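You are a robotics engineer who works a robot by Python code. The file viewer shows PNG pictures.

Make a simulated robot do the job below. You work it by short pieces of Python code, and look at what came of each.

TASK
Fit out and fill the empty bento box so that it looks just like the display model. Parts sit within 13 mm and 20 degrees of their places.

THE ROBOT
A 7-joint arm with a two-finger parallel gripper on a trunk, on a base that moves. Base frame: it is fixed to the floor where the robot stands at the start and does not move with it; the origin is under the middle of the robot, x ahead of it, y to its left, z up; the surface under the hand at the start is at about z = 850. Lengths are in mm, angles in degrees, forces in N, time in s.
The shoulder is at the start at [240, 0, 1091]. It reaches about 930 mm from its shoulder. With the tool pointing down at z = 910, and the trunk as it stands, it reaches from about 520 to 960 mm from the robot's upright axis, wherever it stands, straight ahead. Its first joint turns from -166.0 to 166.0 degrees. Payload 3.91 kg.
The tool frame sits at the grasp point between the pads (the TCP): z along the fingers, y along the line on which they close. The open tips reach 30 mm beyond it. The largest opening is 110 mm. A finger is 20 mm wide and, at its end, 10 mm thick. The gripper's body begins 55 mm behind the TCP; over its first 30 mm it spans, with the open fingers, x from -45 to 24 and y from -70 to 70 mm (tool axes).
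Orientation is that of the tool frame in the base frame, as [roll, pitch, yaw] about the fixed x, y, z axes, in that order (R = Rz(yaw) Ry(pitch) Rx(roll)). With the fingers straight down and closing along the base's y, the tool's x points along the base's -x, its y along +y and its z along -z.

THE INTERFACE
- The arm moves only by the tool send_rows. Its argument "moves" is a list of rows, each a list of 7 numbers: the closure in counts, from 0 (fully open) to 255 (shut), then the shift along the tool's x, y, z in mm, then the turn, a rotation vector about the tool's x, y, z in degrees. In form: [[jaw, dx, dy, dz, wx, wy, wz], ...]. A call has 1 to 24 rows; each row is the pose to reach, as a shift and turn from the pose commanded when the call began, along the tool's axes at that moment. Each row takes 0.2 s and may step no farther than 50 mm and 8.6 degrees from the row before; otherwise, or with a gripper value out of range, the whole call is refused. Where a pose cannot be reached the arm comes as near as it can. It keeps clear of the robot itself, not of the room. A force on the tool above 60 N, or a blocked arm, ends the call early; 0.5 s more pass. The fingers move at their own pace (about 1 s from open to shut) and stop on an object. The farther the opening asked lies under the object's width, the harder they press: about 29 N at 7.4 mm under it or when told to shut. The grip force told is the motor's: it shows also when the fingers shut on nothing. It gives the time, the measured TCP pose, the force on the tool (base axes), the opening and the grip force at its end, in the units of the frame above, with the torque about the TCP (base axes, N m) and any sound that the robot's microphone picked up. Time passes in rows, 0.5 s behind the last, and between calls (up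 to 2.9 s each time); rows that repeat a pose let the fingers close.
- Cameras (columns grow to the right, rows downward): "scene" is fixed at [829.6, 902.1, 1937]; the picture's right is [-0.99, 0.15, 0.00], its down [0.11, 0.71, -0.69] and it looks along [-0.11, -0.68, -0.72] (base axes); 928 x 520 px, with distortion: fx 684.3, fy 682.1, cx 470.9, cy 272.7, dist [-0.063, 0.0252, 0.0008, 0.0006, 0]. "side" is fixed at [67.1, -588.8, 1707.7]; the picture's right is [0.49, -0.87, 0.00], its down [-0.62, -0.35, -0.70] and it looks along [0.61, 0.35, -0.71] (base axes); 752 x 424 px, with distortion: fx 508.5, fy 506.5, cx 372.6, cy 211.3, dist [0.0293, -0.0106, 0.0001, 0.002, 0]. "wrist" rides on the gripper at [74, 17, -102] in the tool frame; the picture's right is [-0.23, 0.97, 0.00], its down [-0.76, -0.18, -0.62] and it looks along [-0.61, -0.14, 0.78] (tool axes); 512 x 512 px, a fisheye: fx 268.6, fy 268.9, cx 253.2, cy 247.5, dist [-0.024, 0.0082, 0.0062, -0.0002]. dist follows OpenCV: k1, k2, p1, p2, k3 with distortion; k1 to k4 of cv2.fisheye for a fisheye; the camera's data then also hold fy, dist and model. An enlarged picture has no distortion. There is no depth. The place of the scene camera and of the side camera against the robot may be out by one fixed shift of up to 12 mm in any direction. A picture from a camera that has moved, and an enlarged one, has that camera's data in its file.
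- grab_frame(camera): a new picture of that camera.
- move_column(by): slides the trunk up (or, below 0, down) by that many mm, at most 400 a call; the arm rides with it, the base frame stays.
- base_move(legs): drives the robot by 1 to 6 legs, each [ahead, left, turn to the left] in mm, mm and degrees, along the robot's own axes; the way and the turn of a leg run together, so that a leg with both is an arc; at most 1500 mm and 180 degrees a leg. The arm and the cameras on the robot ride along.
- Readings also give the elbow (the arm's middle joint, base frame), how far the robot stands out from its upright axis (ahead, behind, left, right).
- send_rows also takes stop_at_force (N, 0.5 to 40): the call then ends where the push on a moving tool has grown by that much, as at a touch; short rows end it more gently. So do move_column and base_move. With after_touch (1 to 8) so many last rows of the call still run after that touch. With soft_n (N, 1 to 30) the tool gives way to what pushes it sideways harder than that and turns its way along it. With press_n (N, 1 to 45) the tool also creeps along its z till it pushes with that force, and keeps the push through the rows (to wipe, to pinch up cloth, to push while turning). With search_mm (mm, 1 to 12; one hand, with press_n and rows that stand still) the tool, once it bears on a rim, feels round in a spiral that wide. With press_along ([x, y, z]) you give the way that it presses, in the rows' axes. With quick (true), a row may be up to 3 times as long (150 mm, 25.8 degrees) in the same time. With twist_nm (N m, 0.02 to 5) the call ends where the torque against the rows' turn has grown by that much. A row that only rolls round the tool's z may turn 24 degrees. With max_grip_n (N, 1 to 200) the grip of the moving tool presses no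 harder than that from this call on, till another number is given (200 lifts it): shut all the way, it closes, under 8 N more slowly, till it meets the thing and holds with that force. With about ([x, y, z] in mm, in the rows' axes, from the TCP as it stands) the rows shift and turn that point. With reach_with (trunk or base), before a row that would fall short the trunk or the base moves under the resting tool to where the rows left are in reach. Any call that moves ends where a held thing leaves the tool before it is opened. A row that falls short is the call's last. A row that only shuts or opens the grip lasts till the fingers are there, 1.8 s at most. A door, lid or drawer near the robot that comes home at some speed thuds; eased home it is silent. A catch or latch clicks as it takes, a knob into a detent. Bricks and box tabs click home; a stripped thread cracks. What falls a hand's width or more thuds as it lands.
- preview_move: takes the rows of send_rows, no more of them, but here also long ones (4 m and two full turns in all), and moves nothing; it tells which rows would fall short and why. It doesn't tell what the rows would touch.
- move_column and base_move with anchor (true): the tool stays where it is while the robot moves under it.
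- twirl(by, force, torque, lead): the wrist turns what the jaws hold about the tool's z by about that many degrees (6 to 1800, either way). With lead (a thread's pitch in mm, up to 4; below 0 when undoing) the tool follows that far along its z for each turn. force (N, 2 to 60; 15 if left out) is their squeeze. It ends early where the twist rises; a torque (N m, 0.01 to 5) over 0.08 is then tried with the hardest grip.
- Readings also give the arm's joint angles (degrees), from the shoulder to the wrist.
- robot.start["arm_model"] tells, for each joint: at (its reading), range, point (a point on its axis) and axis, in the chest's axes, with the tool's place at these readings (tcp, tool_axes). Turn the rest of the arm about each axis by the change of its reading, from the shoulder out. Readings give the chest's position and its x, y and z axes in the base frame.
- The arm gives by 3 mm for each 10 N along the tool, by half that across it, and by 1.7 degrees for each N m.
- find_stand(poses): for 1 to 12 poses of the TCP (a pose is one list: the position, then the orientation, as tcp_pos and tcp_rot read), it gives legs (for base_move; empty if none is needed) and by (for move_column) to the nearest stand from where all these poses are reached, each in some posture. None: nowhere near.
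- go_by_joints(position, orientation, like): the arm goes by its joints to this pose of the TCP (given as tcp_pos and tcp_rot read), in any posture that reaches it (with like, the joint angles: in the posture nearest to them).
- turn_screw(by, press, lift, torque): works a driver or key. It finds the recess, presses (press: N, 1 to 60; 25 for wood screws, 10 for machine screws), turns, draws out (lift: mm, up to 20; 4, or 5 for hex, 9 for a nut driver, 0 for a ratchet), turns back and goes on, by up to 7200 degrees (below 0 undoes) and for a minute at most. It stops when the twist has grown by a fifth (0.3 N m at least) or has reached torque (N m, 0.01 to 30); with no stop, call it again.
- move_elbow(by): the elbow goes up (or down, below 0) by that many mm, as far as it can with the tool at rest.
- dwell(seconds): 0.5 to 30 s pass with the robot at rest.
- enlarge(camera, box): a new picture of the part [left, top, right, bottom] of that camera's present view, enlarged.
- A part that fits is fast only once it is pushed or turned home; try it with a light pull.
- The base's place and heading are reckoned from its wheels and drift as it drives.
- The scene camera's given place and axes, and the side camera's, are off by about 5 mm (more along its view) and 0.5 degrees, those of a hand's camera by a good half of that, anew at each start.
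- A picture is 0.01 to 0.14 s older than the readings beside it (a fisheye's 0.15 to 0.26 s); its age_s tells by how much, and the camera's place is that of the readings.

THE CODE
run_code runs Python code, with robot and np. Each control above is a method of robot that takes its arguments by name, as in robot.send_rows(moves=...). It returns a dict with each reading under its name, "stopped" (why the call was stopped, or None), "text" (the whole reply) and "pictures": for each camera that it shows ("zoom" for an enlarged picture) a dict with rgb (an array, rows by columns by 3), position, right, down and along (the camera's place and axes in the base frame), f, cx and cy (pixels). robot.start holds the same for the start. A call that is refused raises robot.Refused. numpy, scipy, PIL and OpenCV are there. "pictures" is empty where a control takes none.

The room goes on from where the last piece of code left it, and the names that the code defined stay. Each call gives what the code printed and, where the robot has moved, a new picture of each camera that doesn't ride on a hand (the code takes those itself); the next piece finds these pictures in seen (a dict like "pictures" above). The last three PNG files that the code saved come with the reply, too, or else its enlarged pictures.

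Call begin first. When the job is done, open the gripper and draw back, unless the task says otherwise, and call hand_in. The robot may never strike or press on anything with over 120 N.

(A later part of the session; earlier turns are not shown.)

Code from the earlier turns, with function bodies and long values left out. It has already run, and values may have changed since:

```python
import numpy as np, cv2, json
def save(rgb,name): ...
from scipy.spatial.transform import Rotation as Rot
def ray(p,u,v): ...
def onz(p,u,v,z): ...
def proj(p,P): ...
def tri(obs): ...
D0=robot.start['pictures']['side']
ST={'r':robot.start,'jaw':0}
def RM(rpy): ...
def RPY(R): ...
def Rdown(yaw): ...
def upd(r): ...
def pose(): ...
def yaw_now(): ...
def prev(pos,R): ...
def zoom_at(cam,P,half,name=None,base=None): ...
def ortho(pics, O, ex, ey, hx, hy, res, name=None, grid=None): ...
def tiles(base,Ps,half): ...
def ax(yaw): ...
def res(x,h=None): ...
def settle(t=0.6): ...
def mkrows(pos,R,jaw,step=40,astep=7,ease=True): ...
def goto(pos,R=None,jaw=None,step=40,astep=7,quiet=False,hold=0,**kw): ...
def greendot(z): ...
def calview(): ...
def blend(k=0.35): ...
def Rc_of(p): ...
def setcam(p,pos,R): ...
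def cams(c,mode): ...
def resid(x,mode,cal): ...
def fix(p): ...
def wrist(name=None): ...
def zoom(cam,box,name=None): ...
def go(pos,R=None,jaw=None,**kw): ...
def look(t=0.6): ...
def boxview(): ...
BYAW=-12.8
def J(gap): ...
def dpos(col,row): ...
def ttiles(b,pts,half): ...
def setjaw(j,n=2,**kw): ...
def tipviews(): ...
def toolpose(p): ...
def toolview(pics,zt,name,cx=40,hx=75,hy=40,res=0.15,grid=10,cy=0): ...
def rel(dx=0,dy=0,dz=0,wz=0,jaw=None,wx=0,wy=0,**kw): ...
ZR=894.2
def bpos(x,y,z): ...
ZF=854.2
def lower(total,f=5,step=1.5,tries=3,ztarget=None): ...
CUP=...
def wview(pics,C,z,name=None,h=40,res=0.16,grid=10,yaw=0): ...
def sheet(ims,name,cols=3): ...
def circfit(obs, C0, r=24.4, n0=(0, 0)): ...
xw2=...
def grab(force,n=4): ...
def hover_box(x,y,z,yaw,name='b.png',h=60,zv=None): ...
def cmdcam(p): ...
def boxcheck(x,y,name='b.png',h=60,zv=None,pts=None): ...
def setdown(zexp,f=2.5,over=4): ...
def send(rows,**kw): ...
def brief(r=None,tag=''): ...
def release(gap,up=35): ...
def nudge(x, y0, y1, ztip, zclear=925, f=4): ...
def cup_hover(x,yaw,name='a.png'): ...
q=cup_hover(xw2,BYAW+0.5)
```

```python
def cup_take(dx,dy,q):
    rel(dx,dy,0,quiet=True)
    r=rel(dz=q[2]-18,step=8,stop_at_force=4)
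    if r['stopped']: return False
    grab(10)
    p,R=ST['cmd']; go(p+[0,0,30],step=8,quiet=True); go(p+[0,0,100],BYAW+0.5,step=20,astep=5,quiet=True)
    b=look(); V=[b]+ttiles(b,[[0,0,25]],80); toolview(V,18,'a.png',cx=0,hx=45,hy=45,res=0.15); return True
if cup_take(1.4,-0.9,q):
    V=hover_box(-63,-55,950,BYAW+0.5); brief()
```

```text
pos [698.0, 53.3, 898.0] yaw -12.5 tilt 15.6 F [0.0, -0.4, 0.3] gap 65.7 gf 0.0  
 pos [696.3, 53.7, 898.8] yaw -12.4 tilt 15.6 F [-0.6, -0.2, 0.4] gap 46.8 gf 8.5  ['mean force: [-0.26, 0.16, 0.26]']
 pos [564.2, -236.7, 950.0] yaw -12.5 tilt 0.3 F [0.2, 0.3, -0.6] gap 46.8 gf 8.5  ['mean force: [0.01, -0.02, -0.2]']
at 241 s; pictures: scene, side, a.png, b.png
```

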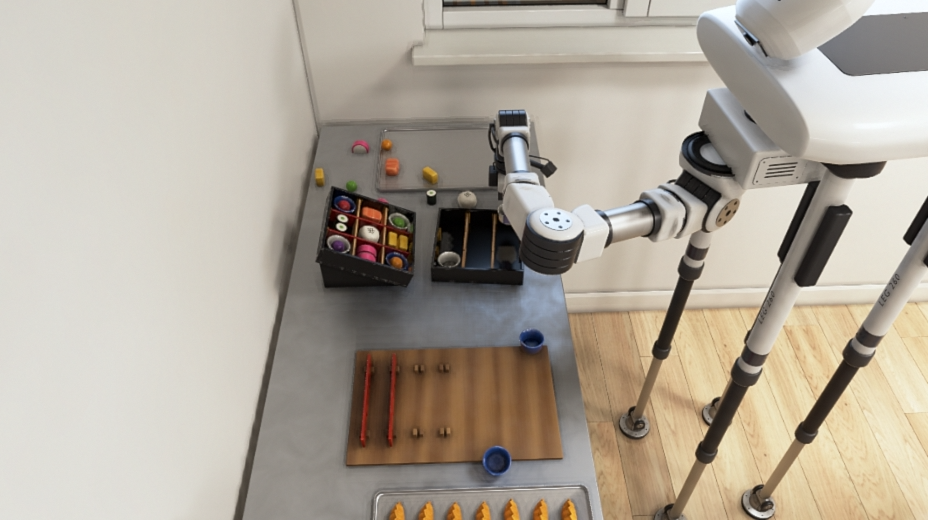

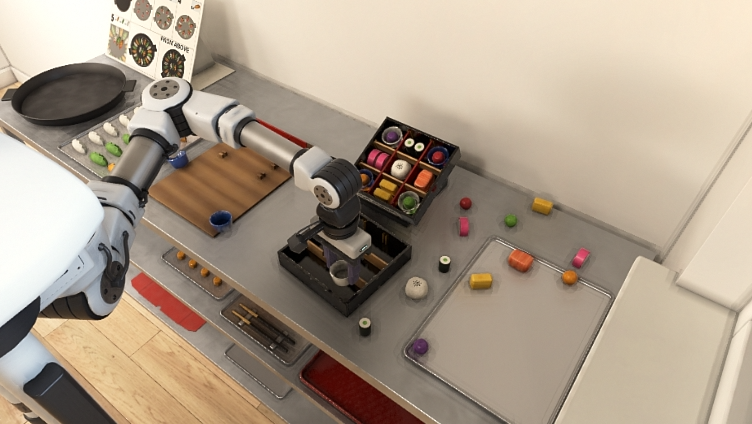

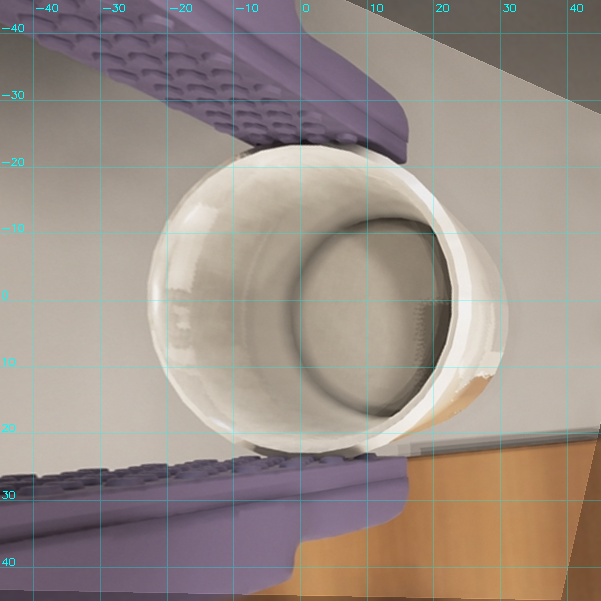

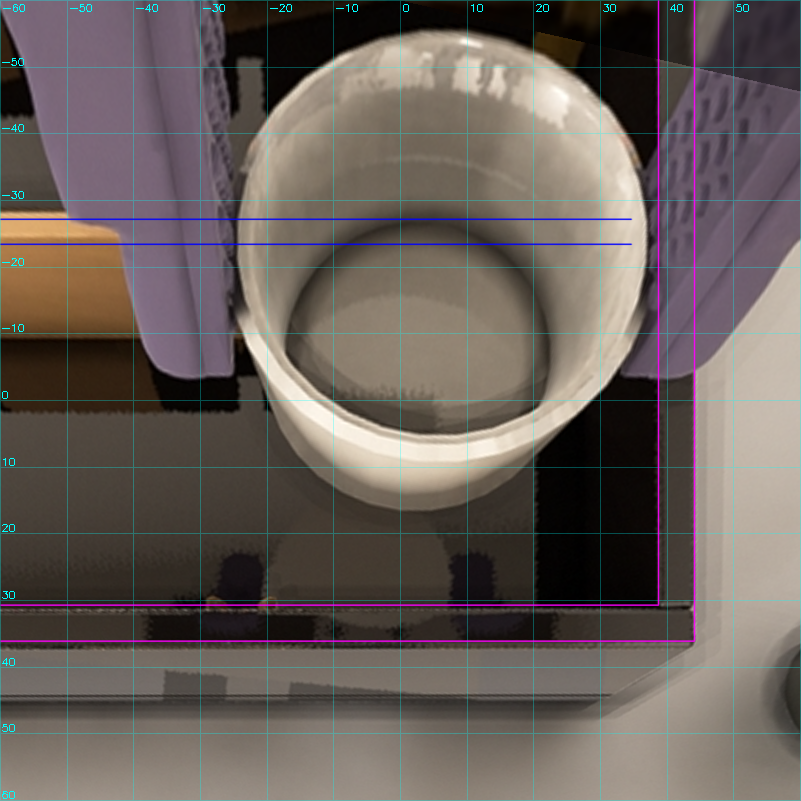

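```python
go(bpos(-62.2,-55.3,950),quiet=True)
r=setdown(902)
if abs(pose()[0][2]-902)<3:
    release(52.5)
    nudge(-63.2,-18,-28.8,ZF+14)
    V=boxcheck(-63,-63,'b.png',h=45,zv=ZF+28.5)
    rel(dz=-40,quiet=True)
    xb1=np.array([582.8,98.0,886,0,0])
    q=cup_hover(xb1,BYAW+0.5)
```

```text
REBASED pos [564.4, -234.7, 903.4] yaw -12.5 tilt 0.3 F [0.0, 0.0, 0.1] gap 46.8 gf 8.9 STOP stopped in row 11: the force on the tool changed by as much as was ask 
setdown z 903.4 expected 902 [-0.07, -0.37, -0.17] True
 pos [564.3, -235.2, 903.4] yaw -12.5 tilt 0.3 F [0.0, -0.4, 0.2] gap 53.1 gf 0.0  ['mean force: [-0.02, -0.08, -0.14]']
 pos [568.7, -211.7, 897.1] yaw -12.1 tilt 0.2 F [0.7, 0.5, 1.0] gap 0.0 gf 8.2  
 pos [582.1, 98.1, 946.4] yaw -12.0 tilt 0.3 F [0.1, -0.1, -0.5] gap 65.9 gf 0.1  
cup in tool [ 0.3  0.5 61.2]
at 266 s; pictures: scene, side, b.png, a.png
```

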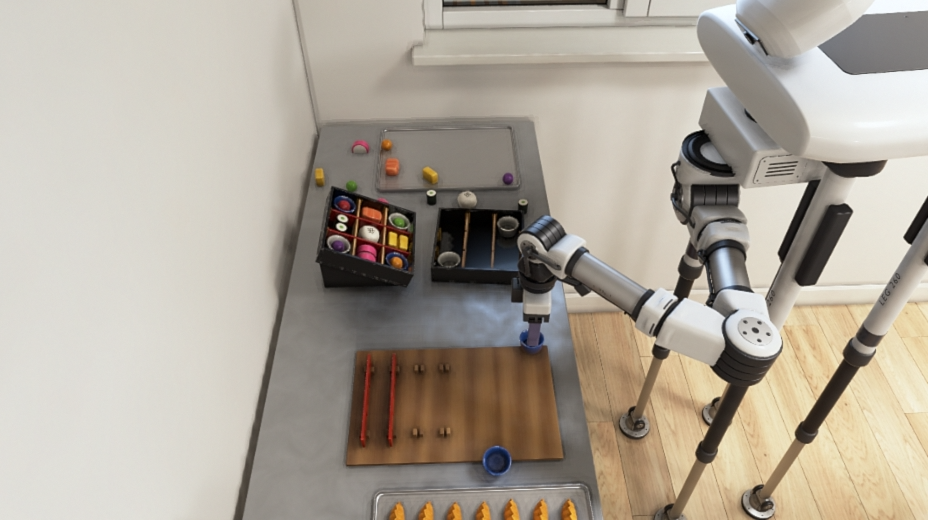

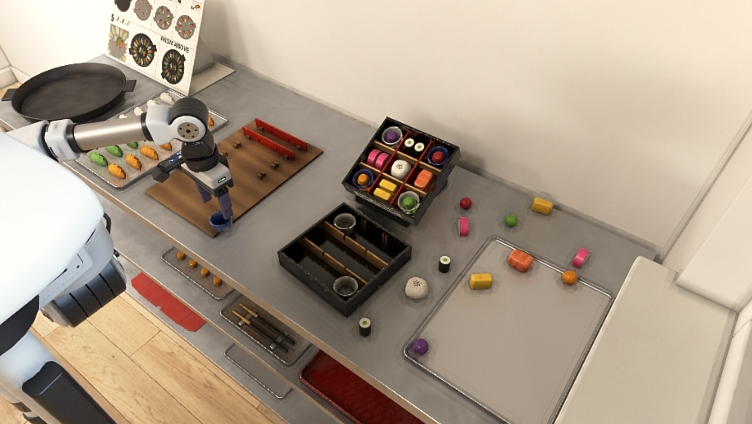

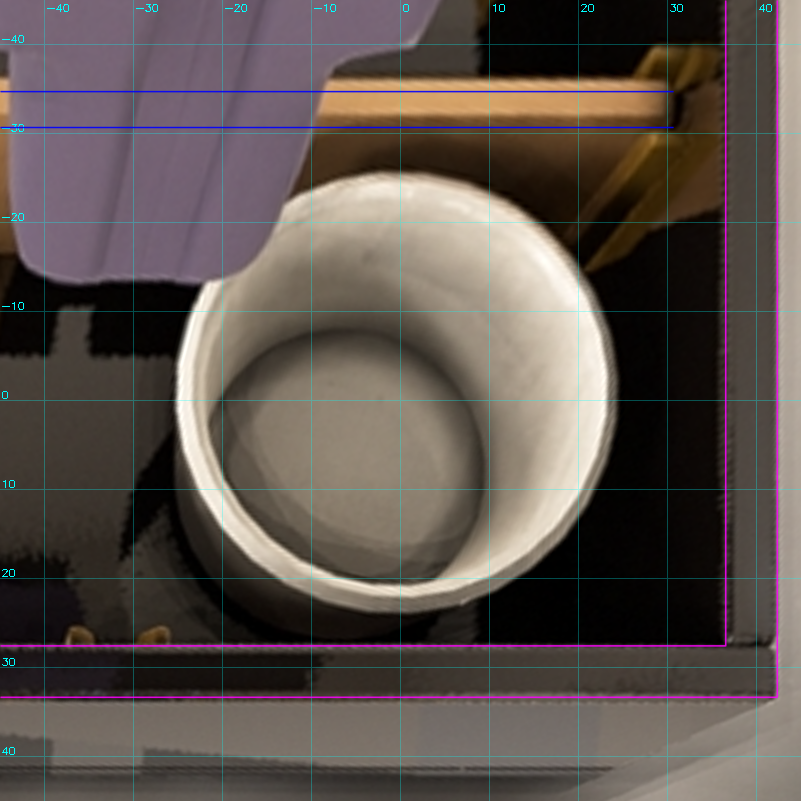

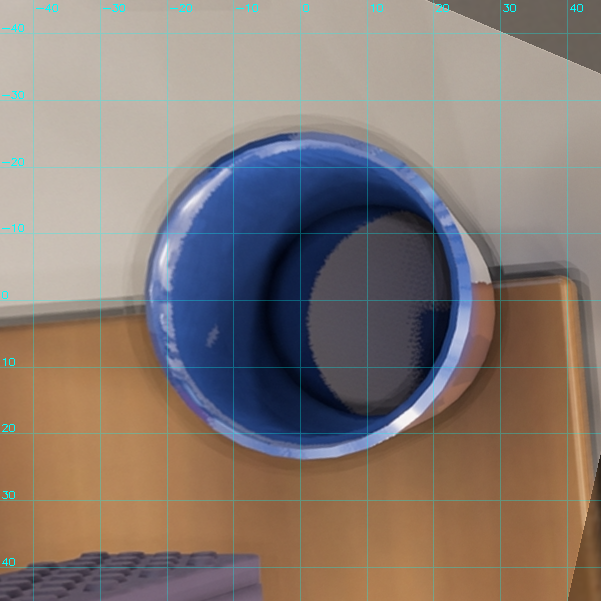

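```python
if cup_take(1.4,-0.7,q):
    V=hover_box(-62.2,55,950,BYAW+0.5); brief()
```

```text
pos [580.0, 99.2, 903.2] yaw -12.0 tilt 0.3 F [0.7, 0.3, 0.0] gap 65.9 gf 0.1  
 pos [580.0, 99.3, 903.2] yaw -12.0 tilt 0.3 F [0.5, -0.5, -0.1] gap 47.0 gf 7.8  ['mean force: [-0.18, -0.21, 0.18]']
 pos [587.7, -127.6, 950.1] yaw -12.4 tilt 0.1 F [-0.7, -0.1, -0.4] gap 47.0 gf 8.4  ['mean force: [0.21, 0.13, -0.24]']
at 280 s; pictures: scene, side, a.png, b.png
```

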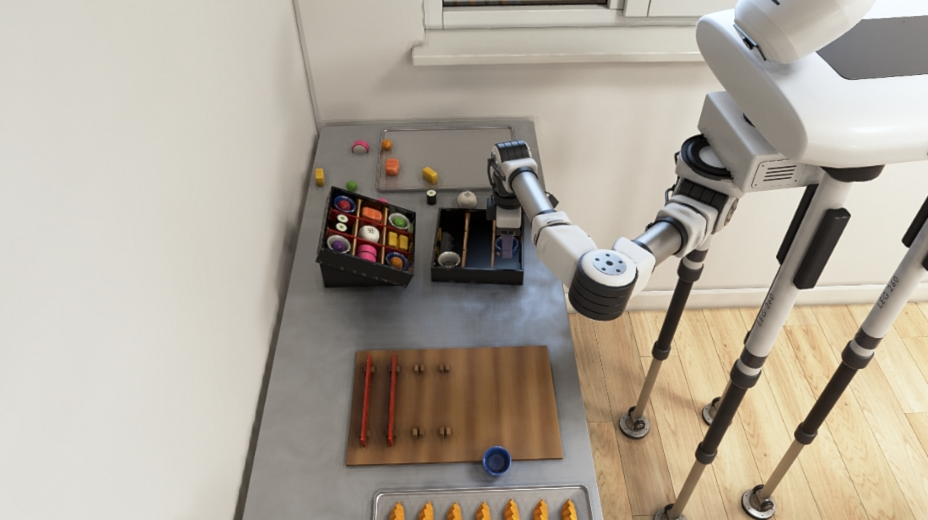

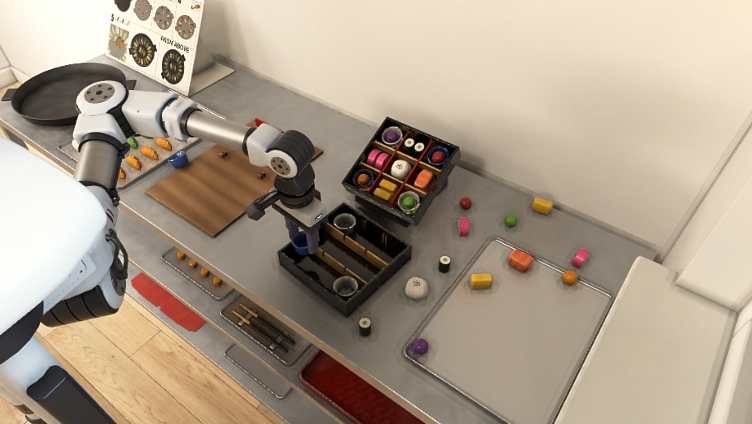

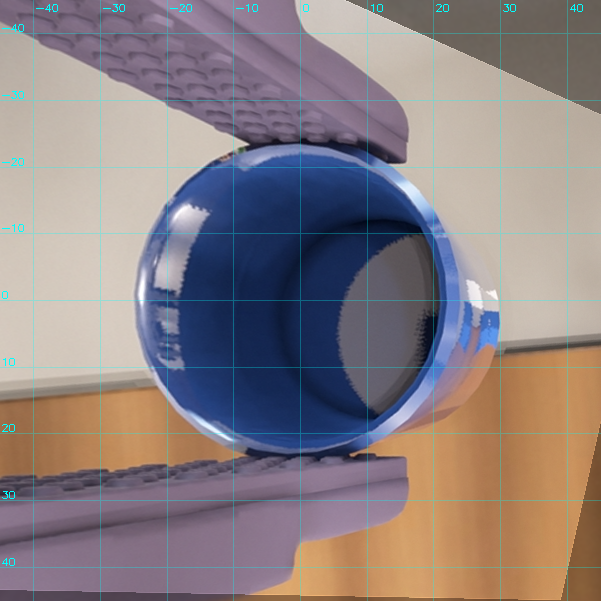

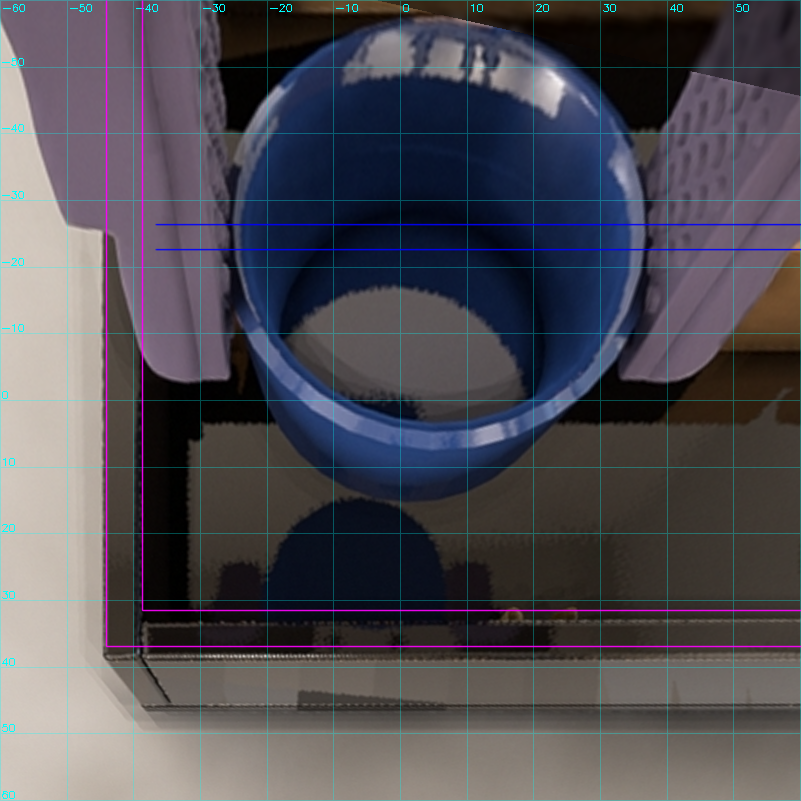

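```python
go(bpos(-64.8,55.7,950),quiet=True)
r=setdown(901.5)
if abs(pose()[0][2]-901.5)<3:
    release(52.5)
    nudge(-64.4,18.5,29.4,ZF+14)
    V=boxcheck(-63,63,'b.png',h=45,zv=ZF+28.5)
    rel(dz=-45,quiet=True)
    CUP['b2']=np.array([697,358,880.])
    go([730,345,1000],0,jaw=0); b=look(); CB1=zoom_at('wrist',CUP['b2'],55,base=b)
    go([690,365,1000],80); b=look(); CB2=zoom_at('wrist',CUP['b2'],55,base=b)
    go([720,390,1000],170); b=look(); CB3=zoom_at('wrist',CUP['b2'],55,base=b)
    sheet([wview(p,CUP['b2'],880,res=0.2) for p in (CB1,CB2,CB3)],'a.png')
```

```text
REBASED pos [585.1, -125.7, 902.1] yaw -12.4 tilt 0.1 F [-0.6, 0.0, 0.0] gap 47.0 gf 8.0 STOP stopped in row 12: the force on the tool changed by as much as was ask 
setdown z 902.1 expected 901.5 [-0.46, 0.05, 0.56] True
 pos [585.1, -125.7, 902.1] yaw -12.4 tilt 0.1 F [-0.4, 0.0, 0.1] gap 53.0 gf 0.1  ['mean force: [-0.03, 0.0, 0.26]']
 pos [580.2, -151.9, 899.2] yaw -12.2 tilt 0.3 F [-0.4, -0.4, 0.1] gap 0.0 gf 3.7  
REBASED pos [723.1, 324.2, 1001.6] yaw -0.6 tilt 0.1 F [0.3, 0.7, -0.6] gap 110.1 gf 0.0  ['out of reach, approached as far as the arm can: row 15 (row 15: joint 7 at its end (1 is at the shoulder); short by 8.0 mm and 0.0 degrees)']
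 pos [691.5, 365.4, 998.5] yaw 79.7 tilt 0.2 F [-0.4, -1.0, -0.2] gap 110.1 gf 0.0  
 pos [721.9, 389.8, 1000.2] yaw 170.1 tilt 0.1 F [0.9, 0.0, -0.6] gap 110.1 gf 0.0
at 313 s; pictures: scene, side, b.png, a.png
```

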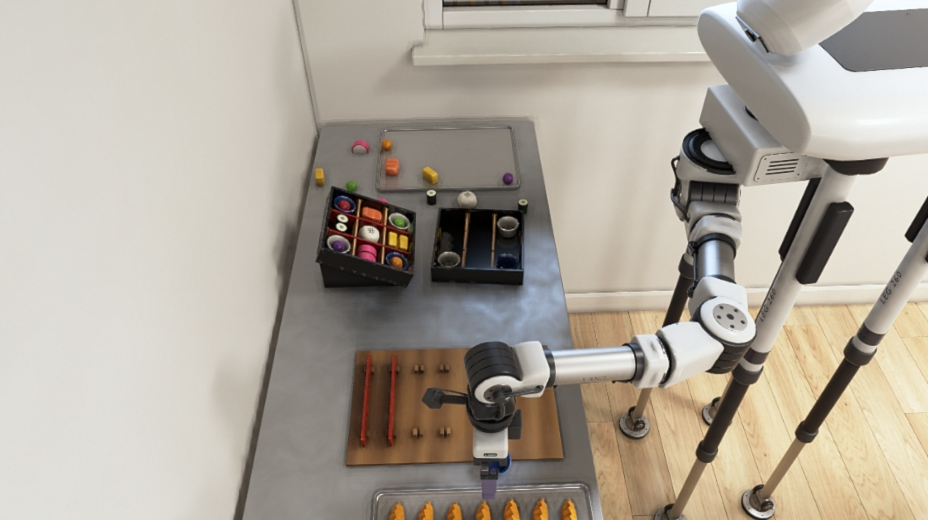

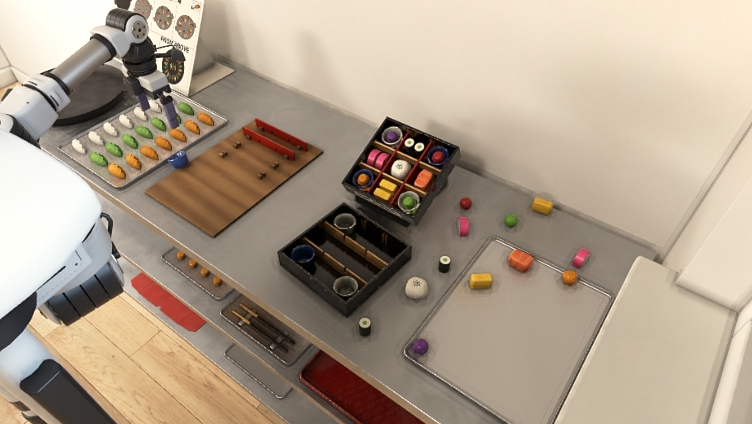

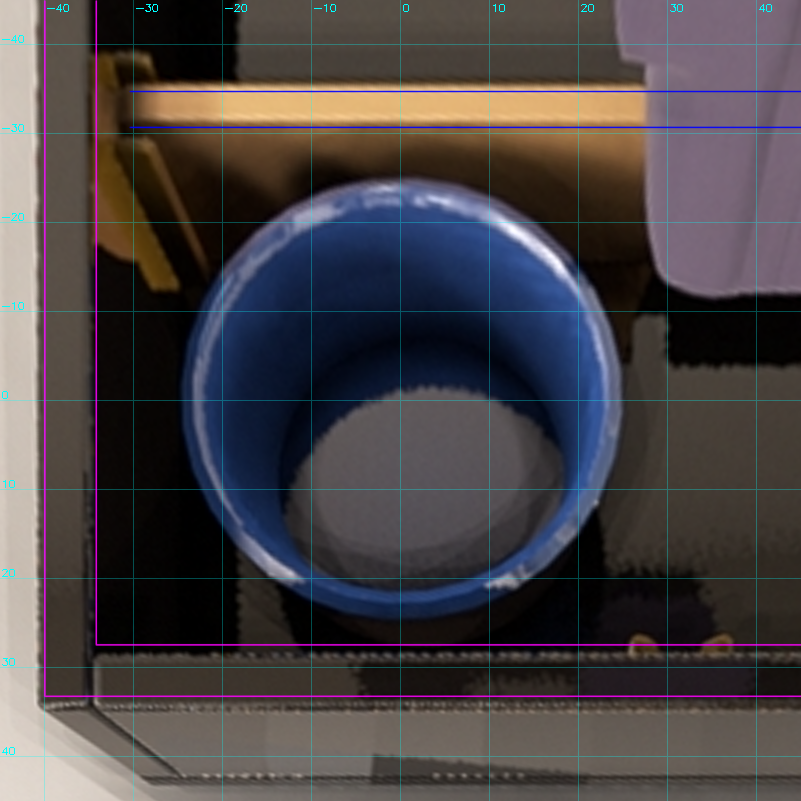

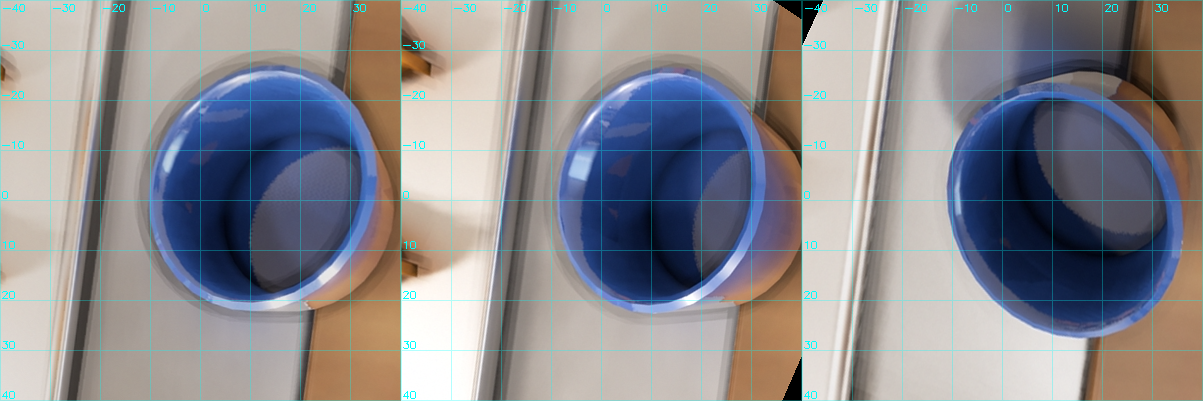

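```python
xb2=circfit([(CB1,CUP['b2'],880,.2,40,(149,377,65,310)),(CB2,CUP['b2'],880,.2,40,(559-401,765-401,68,313)),(CB3,CUP['b2'],880,.2,40,(947-802,1183-802,83,338))],[698,346,882],n0=(-20,2))
q=cup_hover(xb2,83)
```

```text
fit [698.  346.2 885.1 -23.2   3.3] res [ 0.1  0.1  0.1  0.7 -0.7 -0.7 -0.2  0.4  0.5  0.7 -0.9 -0.1]
 pos [702.2, 370.0, 941.6] yaw 82.8 tilt 23.3 F [0.2, 0.5, 0.1] gap 67.2 gf 0.0  
cup in tool [ 0.1  0.4 61.9]
at 320 s; pictures: scene, side, a.png
```

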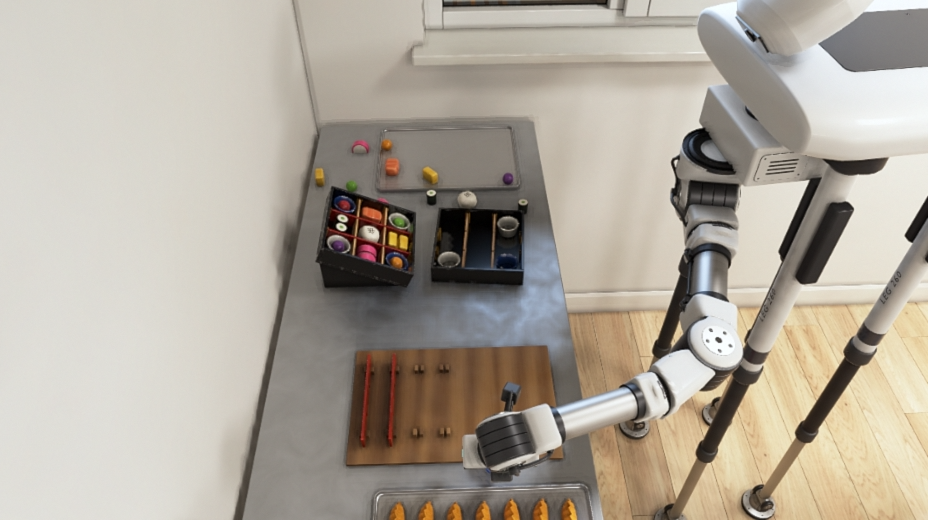

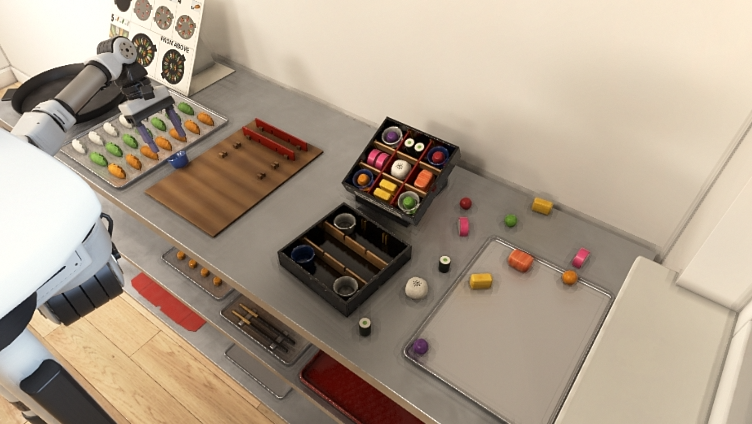

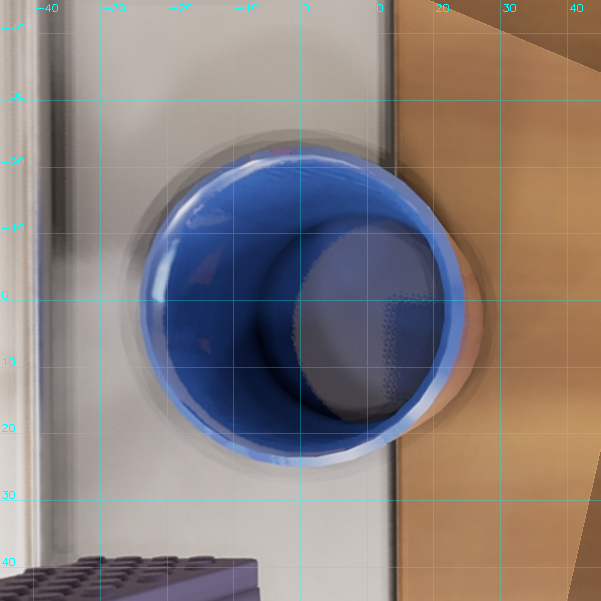

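```python
rel(0.3,0.9,0,quiet=True)
r=rel(dz=q[2]-17.5,step=8,stop_at_force=4)
if not r['stopped']:
    grab(10)
    p,R=ST['cmd']; go(p+[0,0,30],step=8,quiet=True); go(p+[0,-10,105],83,step=20,astep=5,quiet=True)
    go([680,0,1005],30,step=30,astep=6,quiet=True)
    b=look(); V=[b]+ttiles(b,[[0,0,25]],80); toolview(V,18,'a.png',cx=0,hx=45,hy=45,res=0.15)
    V=hover_box(63,-55,950,BYAW+0.5); brief()
```

```text
pos [697.4, 353.1, 903.3] yaw 82.6 tilt 23.3 F [-0.5, 0.4, -0.8] gap 66.0 gf 0.1  
 pos [698.4, 353.8, 902.4] yaw 82.6 tilt 23.3 F [0.6, 1.2, -0.5] gap 47.3 gf 7.6  ['mean force: [0.4, -0.38, 0.15]']
 pos [686.2, -262.3, 950.5] yaw -12.4 tilt 0.3 F [0.2, 0.3, -0.3] gap 46.9 gf 7.9  ['mean force: [0.11, 0.05, -0.5]']
at 338 s; pictures: scene, side, a.png, b.png
```

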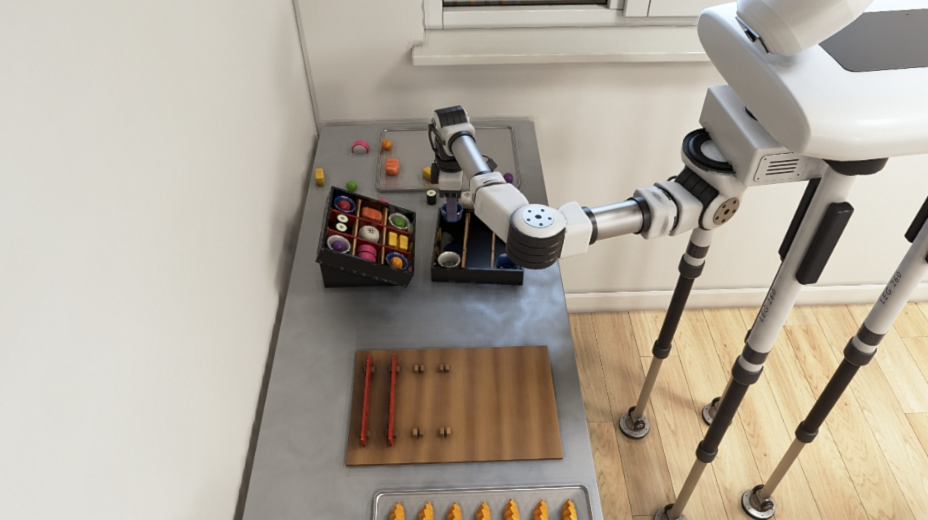

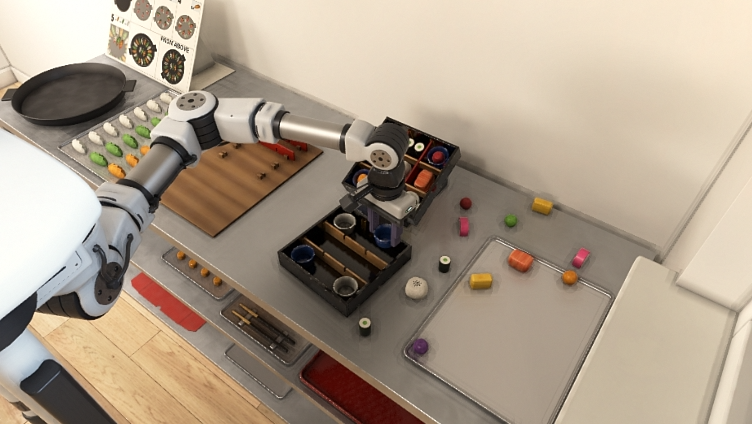

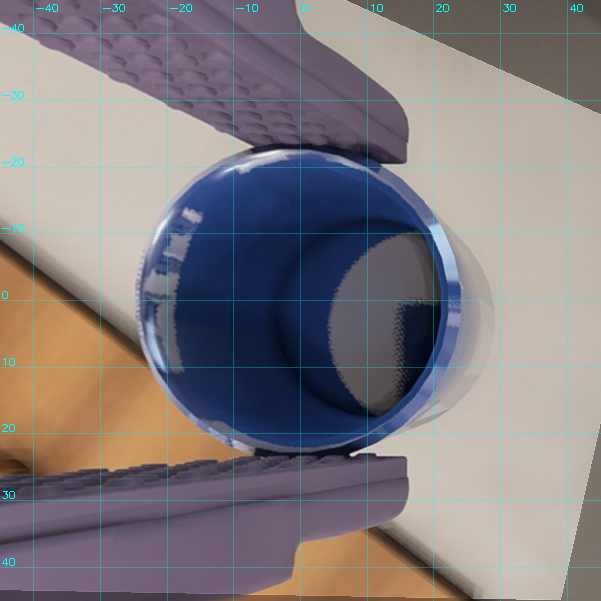

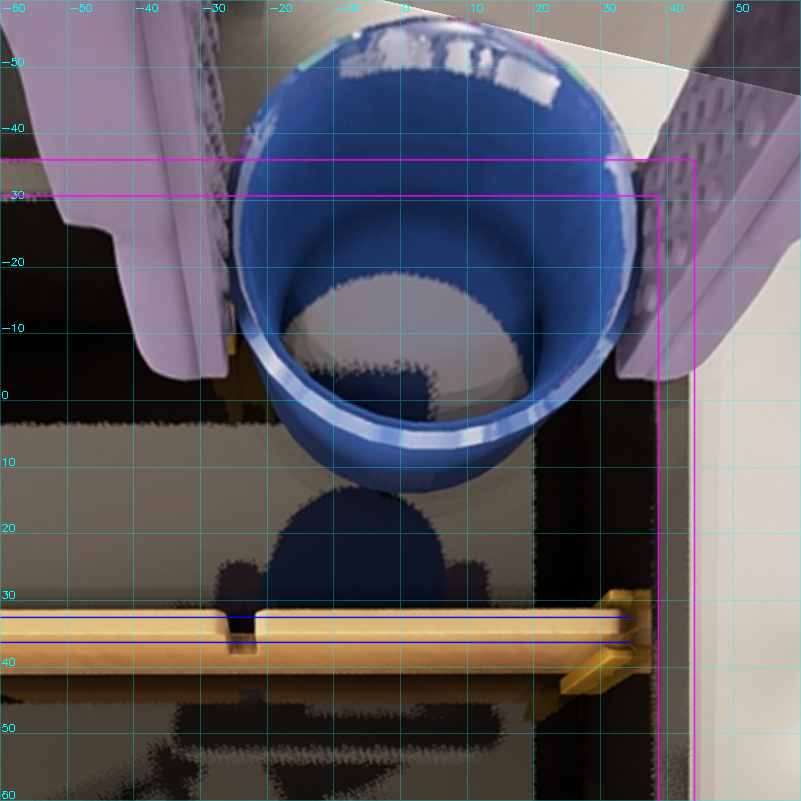

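```python
go(bpos(62.6,-54.8,950),quiet=True)
r=setdown(903.5)
if abs(pose()[0][2]-903.5)<3:
    release(52.5)
    nudge(63.4,-17.5,-28.4,ZF+14)
    V=boxcheck(63,-63,'b.png',h=45,zv=ZF+28.5)
    rel(dz=-60,quiet=True)
    go([640,-380,1040],-10,jaw=0); b=look(); save(b['rgb'],'a.png')
    FOOD={'maki1':[723,-385.7,880],'maki2':[510.7,-315.3,880],'rice':[645,-370,870],'purple':[525,-430,865],'egg1':[717,-470,870],'salmon':[810,-522,870],'kama1':[815,-355,868],'red':[885,-340,862],'green':[918,-465,862],'orange':[820,-622,865],'kama2':[888,-632,865],'egg2':[995,-515,865]}
    FOOD={k:np.array(v,float) for k,v in FOOD.items()}
    for k,uv in (('rice',(416,287)),('kama1',(464,226)),('red',(465,203))): print(k,onz(D0,*uv,866))
    print(onz(D0,510,220,862),onz(D0,481,281,866))
```

```text
REBASED pos [685.1, -260.6, 904.2] yaw -12.4 tilt 0.3 F [0.2, -0.1, 0.2] gap 46.9 gf 8.3 STOP stopped in row 11: the force on the tool changed by as much as was ask 
setdown z 904.2 expected 903.5 [0.15, -0.17, -0.07] True
 pos [685.0, -260.6, 904.2] yaw -12.4 tilt 0.3 F [0.3, 0.7, 0.5] gap 52.8 gf 0.1  ['mean force: [-0.01, 0.05, 0.05]']
 pos [690.8, -235.3, 898.8] yaw -12.4 tilt 0.1 F [0.0, -0.1, 0.4] gap 0.0 gf 5.0  
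 pos [637.3, -378.8, 1041.4] yaw -10.2 tilt 0.1 F [0.6, 0.4, 0.5] gap 109.7 gf 0.0  
rice [ 646.7 -360.4  866. ]
kama1 [ 853.  -379.6  866. ]
red [ 923.8 -352.9  866. ]
[ 926.4 -462.7  862. ] [ 726.2 -469.   866. ]
at 360 s; pictures: scene, side, b.png, a.png
```

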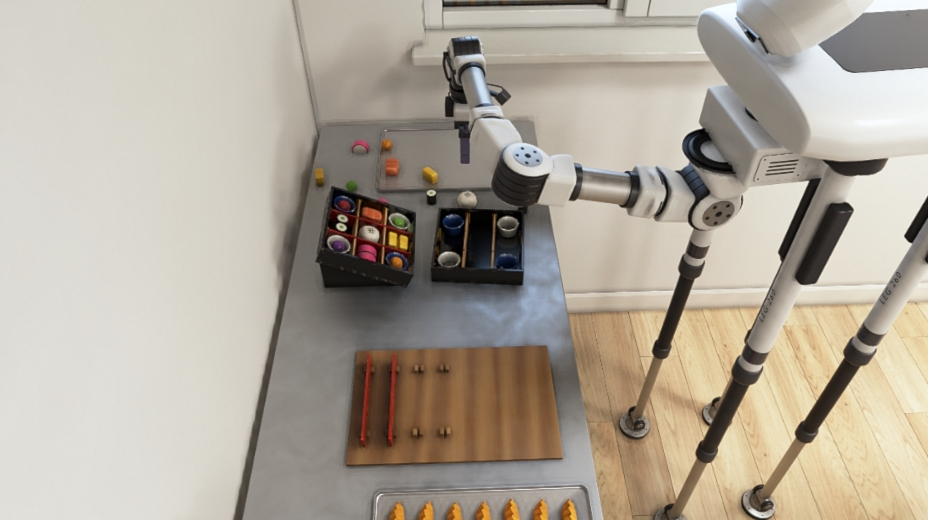

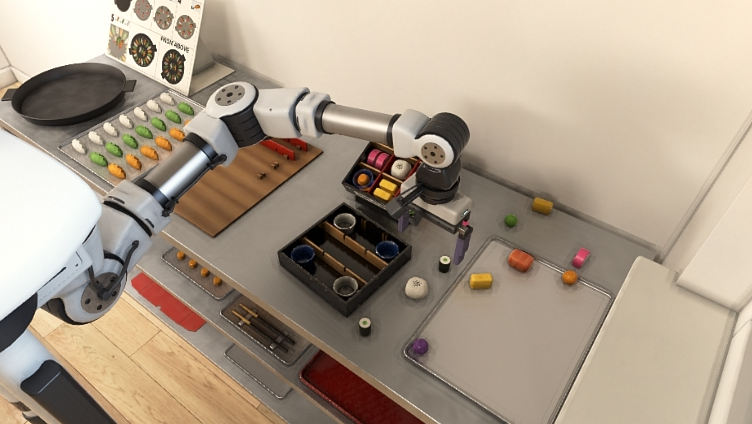

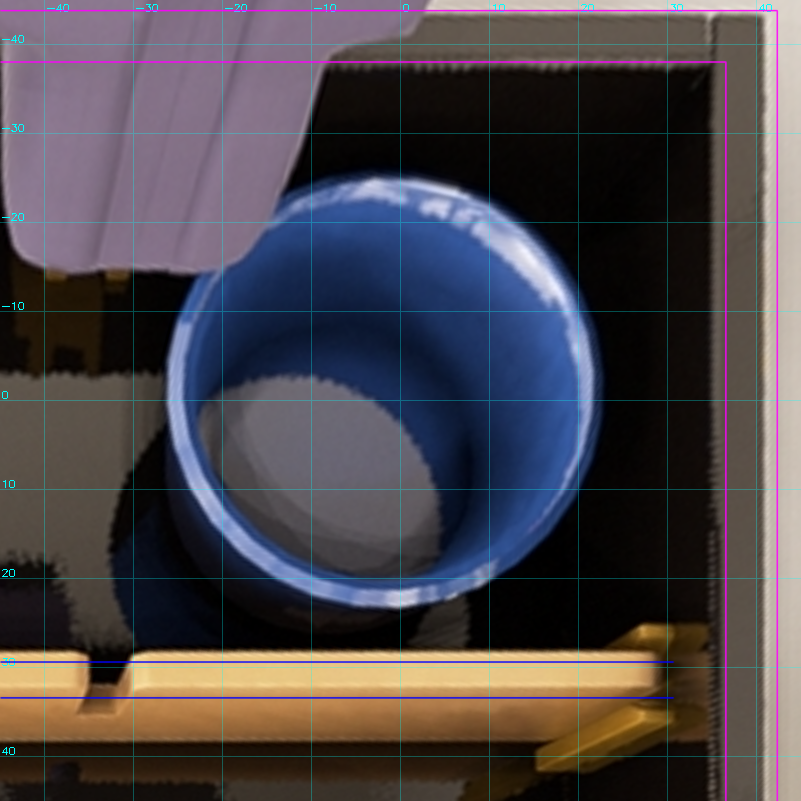

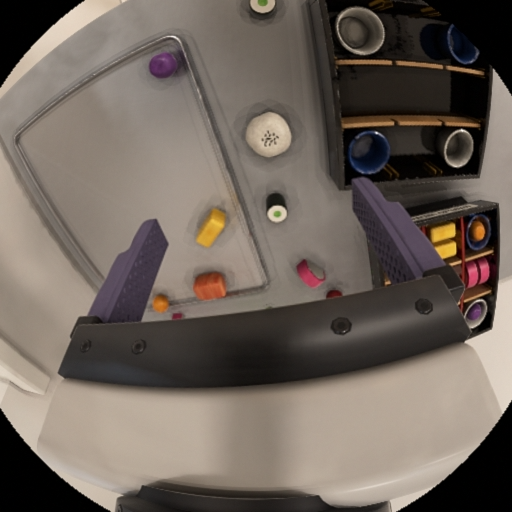

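```python
def food_hover(P,yaw,gap,name='a.png',dz=62,h=40,zsafe=1000):
    P=np.array(P,float)
    go([P[0],P[1],zsafe],yaw,jaw=J(gap),quiet=True); look()
    go(P+[0,0,dz],step=20)
    b=look(); Pt,Rt=toolpose(b); q=Rt.T@(P-Pt); print('in tool',q,'tool z',Pt[2])
    V=[b]+ttiles(b,[q],70); toolview(V,q[2],name,cx=0,hx=h,hy=h,res=h/300.); ST['V']=V; return q
def food_take(dx,dy,dz,wz=0,force=8,zt=18,lift=105):
    rel(dx,dy,0,wz,quiet=True)
    r=rel(dz=dz,step=8,stop_at_force=3.5)
    if r['stopped']: return False
    grab(force)
    p,R=ST['cmd']; go(p+[0,0,30],step=8,quiet=True); go(p+[0,0,lift],step=20,quiet=True)
    b=look(); V=[b]+ttiles(b,[[0,0,25]],80); toolview(V,zt,'a.png',cx=0,hx=40,hy=40,res=40/300.); brief(); return True
q=food_hover([723,-385.7,880.7],BYAW+90.5,44)
```

```text
pos [721.4, -387.2, 940.5] yaw 77.7 tilt 0.1 F [0.0, -0.5, -0.1] gap 43.7 gf 0.0  
in tool [-0.9  0.6 59.8] tool z 940.4835658573986
at 366 s; pictures: scene, side, a.png
```

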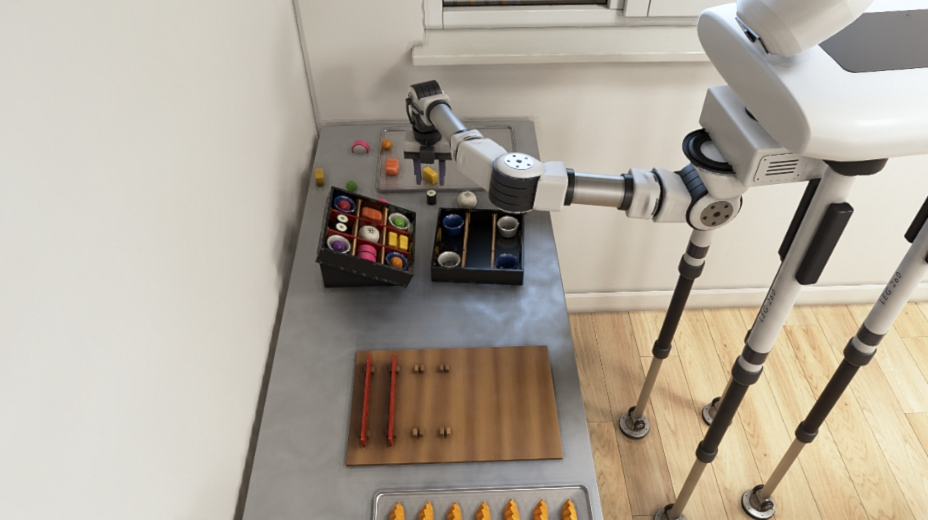

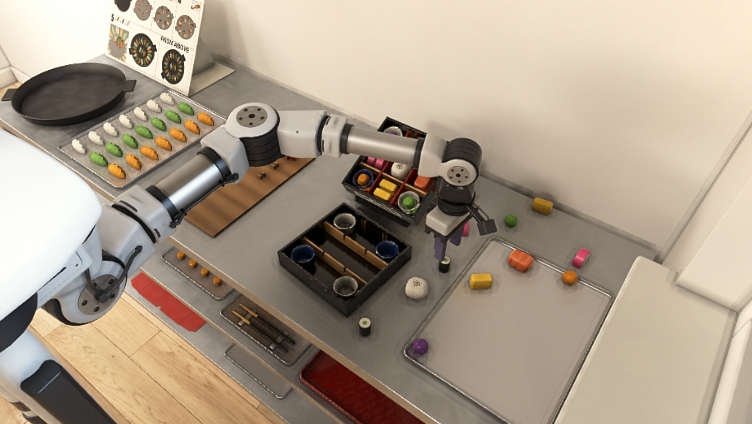

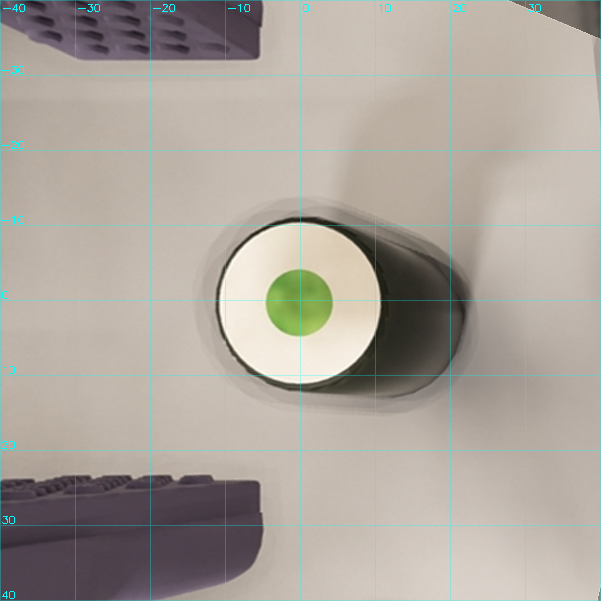

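```python
if food_take(-0.2,0.3,q[2]-12,zt=12):
    V=hover_box(63.3,13.8,950,BYAW+90.5); brief()
```

```text
pos [722.5, -384.9, 894.7] yaw 77.7 tilt 0.1 F [-0.6, 0.0, 0.0] gap 43.7 gf 0.1  
 pos [723.8, -385.5, 895.1] yaw 77.7 tilt 0.1 F [0.0, 0.3, 0.0] gap 23.0 gf 7.7  ['mean force: [0.16, 0.28, -0.24]']
 pos [722.8, -385.6, 999.6] yaw 77.7 tilt 0.1 F [-0.4, 0.9, 0.8] gap 23.0 gf 7.6  ['mean force: [-0.24, -0.12, -0.3]']
 pos [700.6, -195.5, 950.5] yaw 77.7 tilt 0.1 F [1.1, -0.4, 0.2] gap 23.0 gf 6.9  ['mean force: [-0.05, -0.08, 0.02]']
at 381 s; pictures: scene, side, a.png, b.png
```

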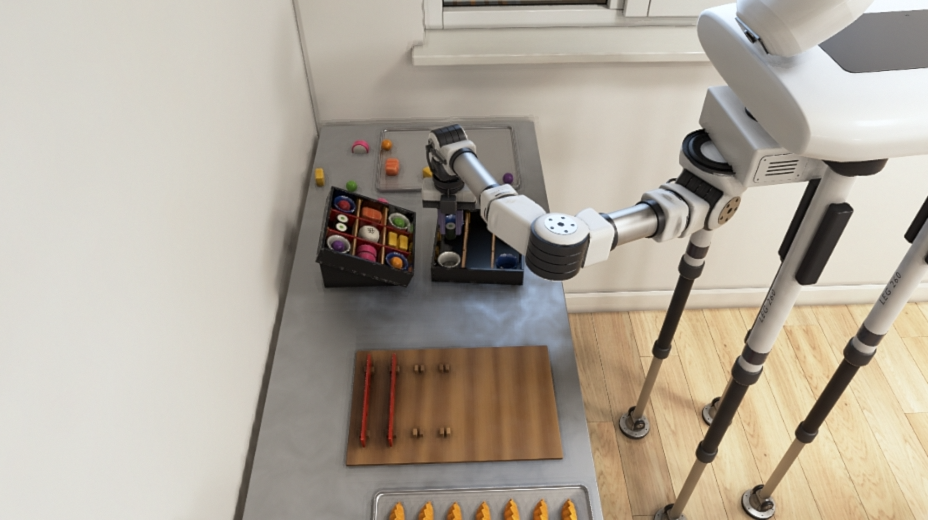

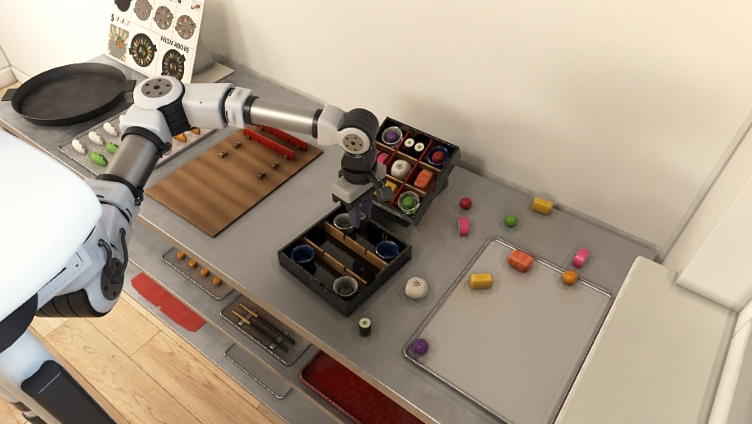

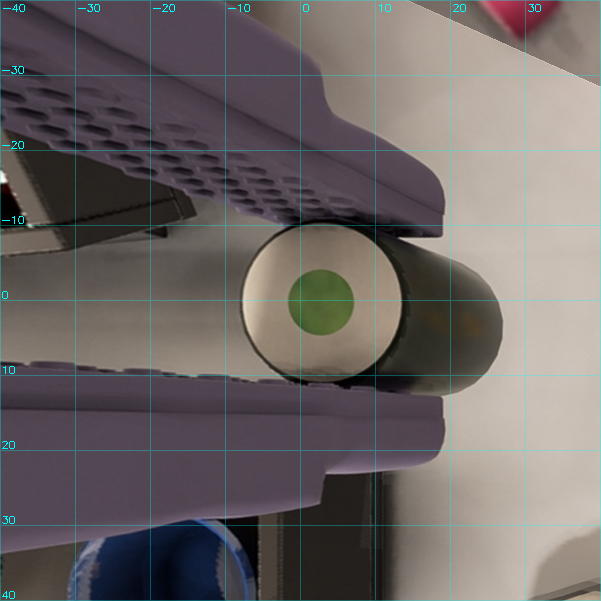

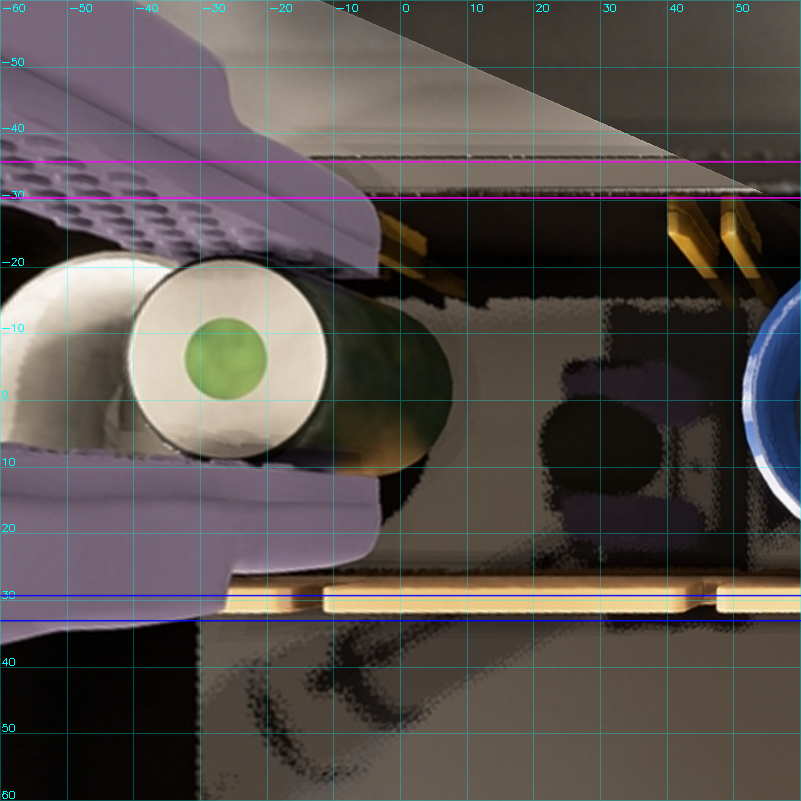

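```python
go(bpos(64,15.3,950),quiet=True)
r=setdown(900.5)
if abs(pose()[0][2]-900.5)<3:
    release(30,up=45)
    rel(dz=-55,quiet=True)
    q=food_hover([510.7,-315.3,880.7],BYAW+90.5,44)
```

```text
REBASED pos [701.4, -194.5, 900.8] yaw 77.7 tilt 0.1 F [-0.6, 0.7, 0.0] gap 23.0 gf 7.8 STOP stopped in row 12: the force on the tool changed by as much as was ask 
setdown z 900.8 expected 900.5 [-0.11, 0.4, 0.04] True
 pos [701.5, -194.5, 900.8] yaw 77.7 tilt 0.1 F [0.3, 0.4, 0.2] gap 29.8 gf 0.1  ['mean force: [-0.21, -0.12, -0.34]']
 pos [510.8, -315.4, 942.4] yaw 77.7 tilt 0.1 F [0.6, -0.9, -0.4] gap 44.2 gf 0.1  
in tool [ 1.7  2.  61. ] tool z 941.7512460495249
at 397 s; pictures: scene, side, a.png
```

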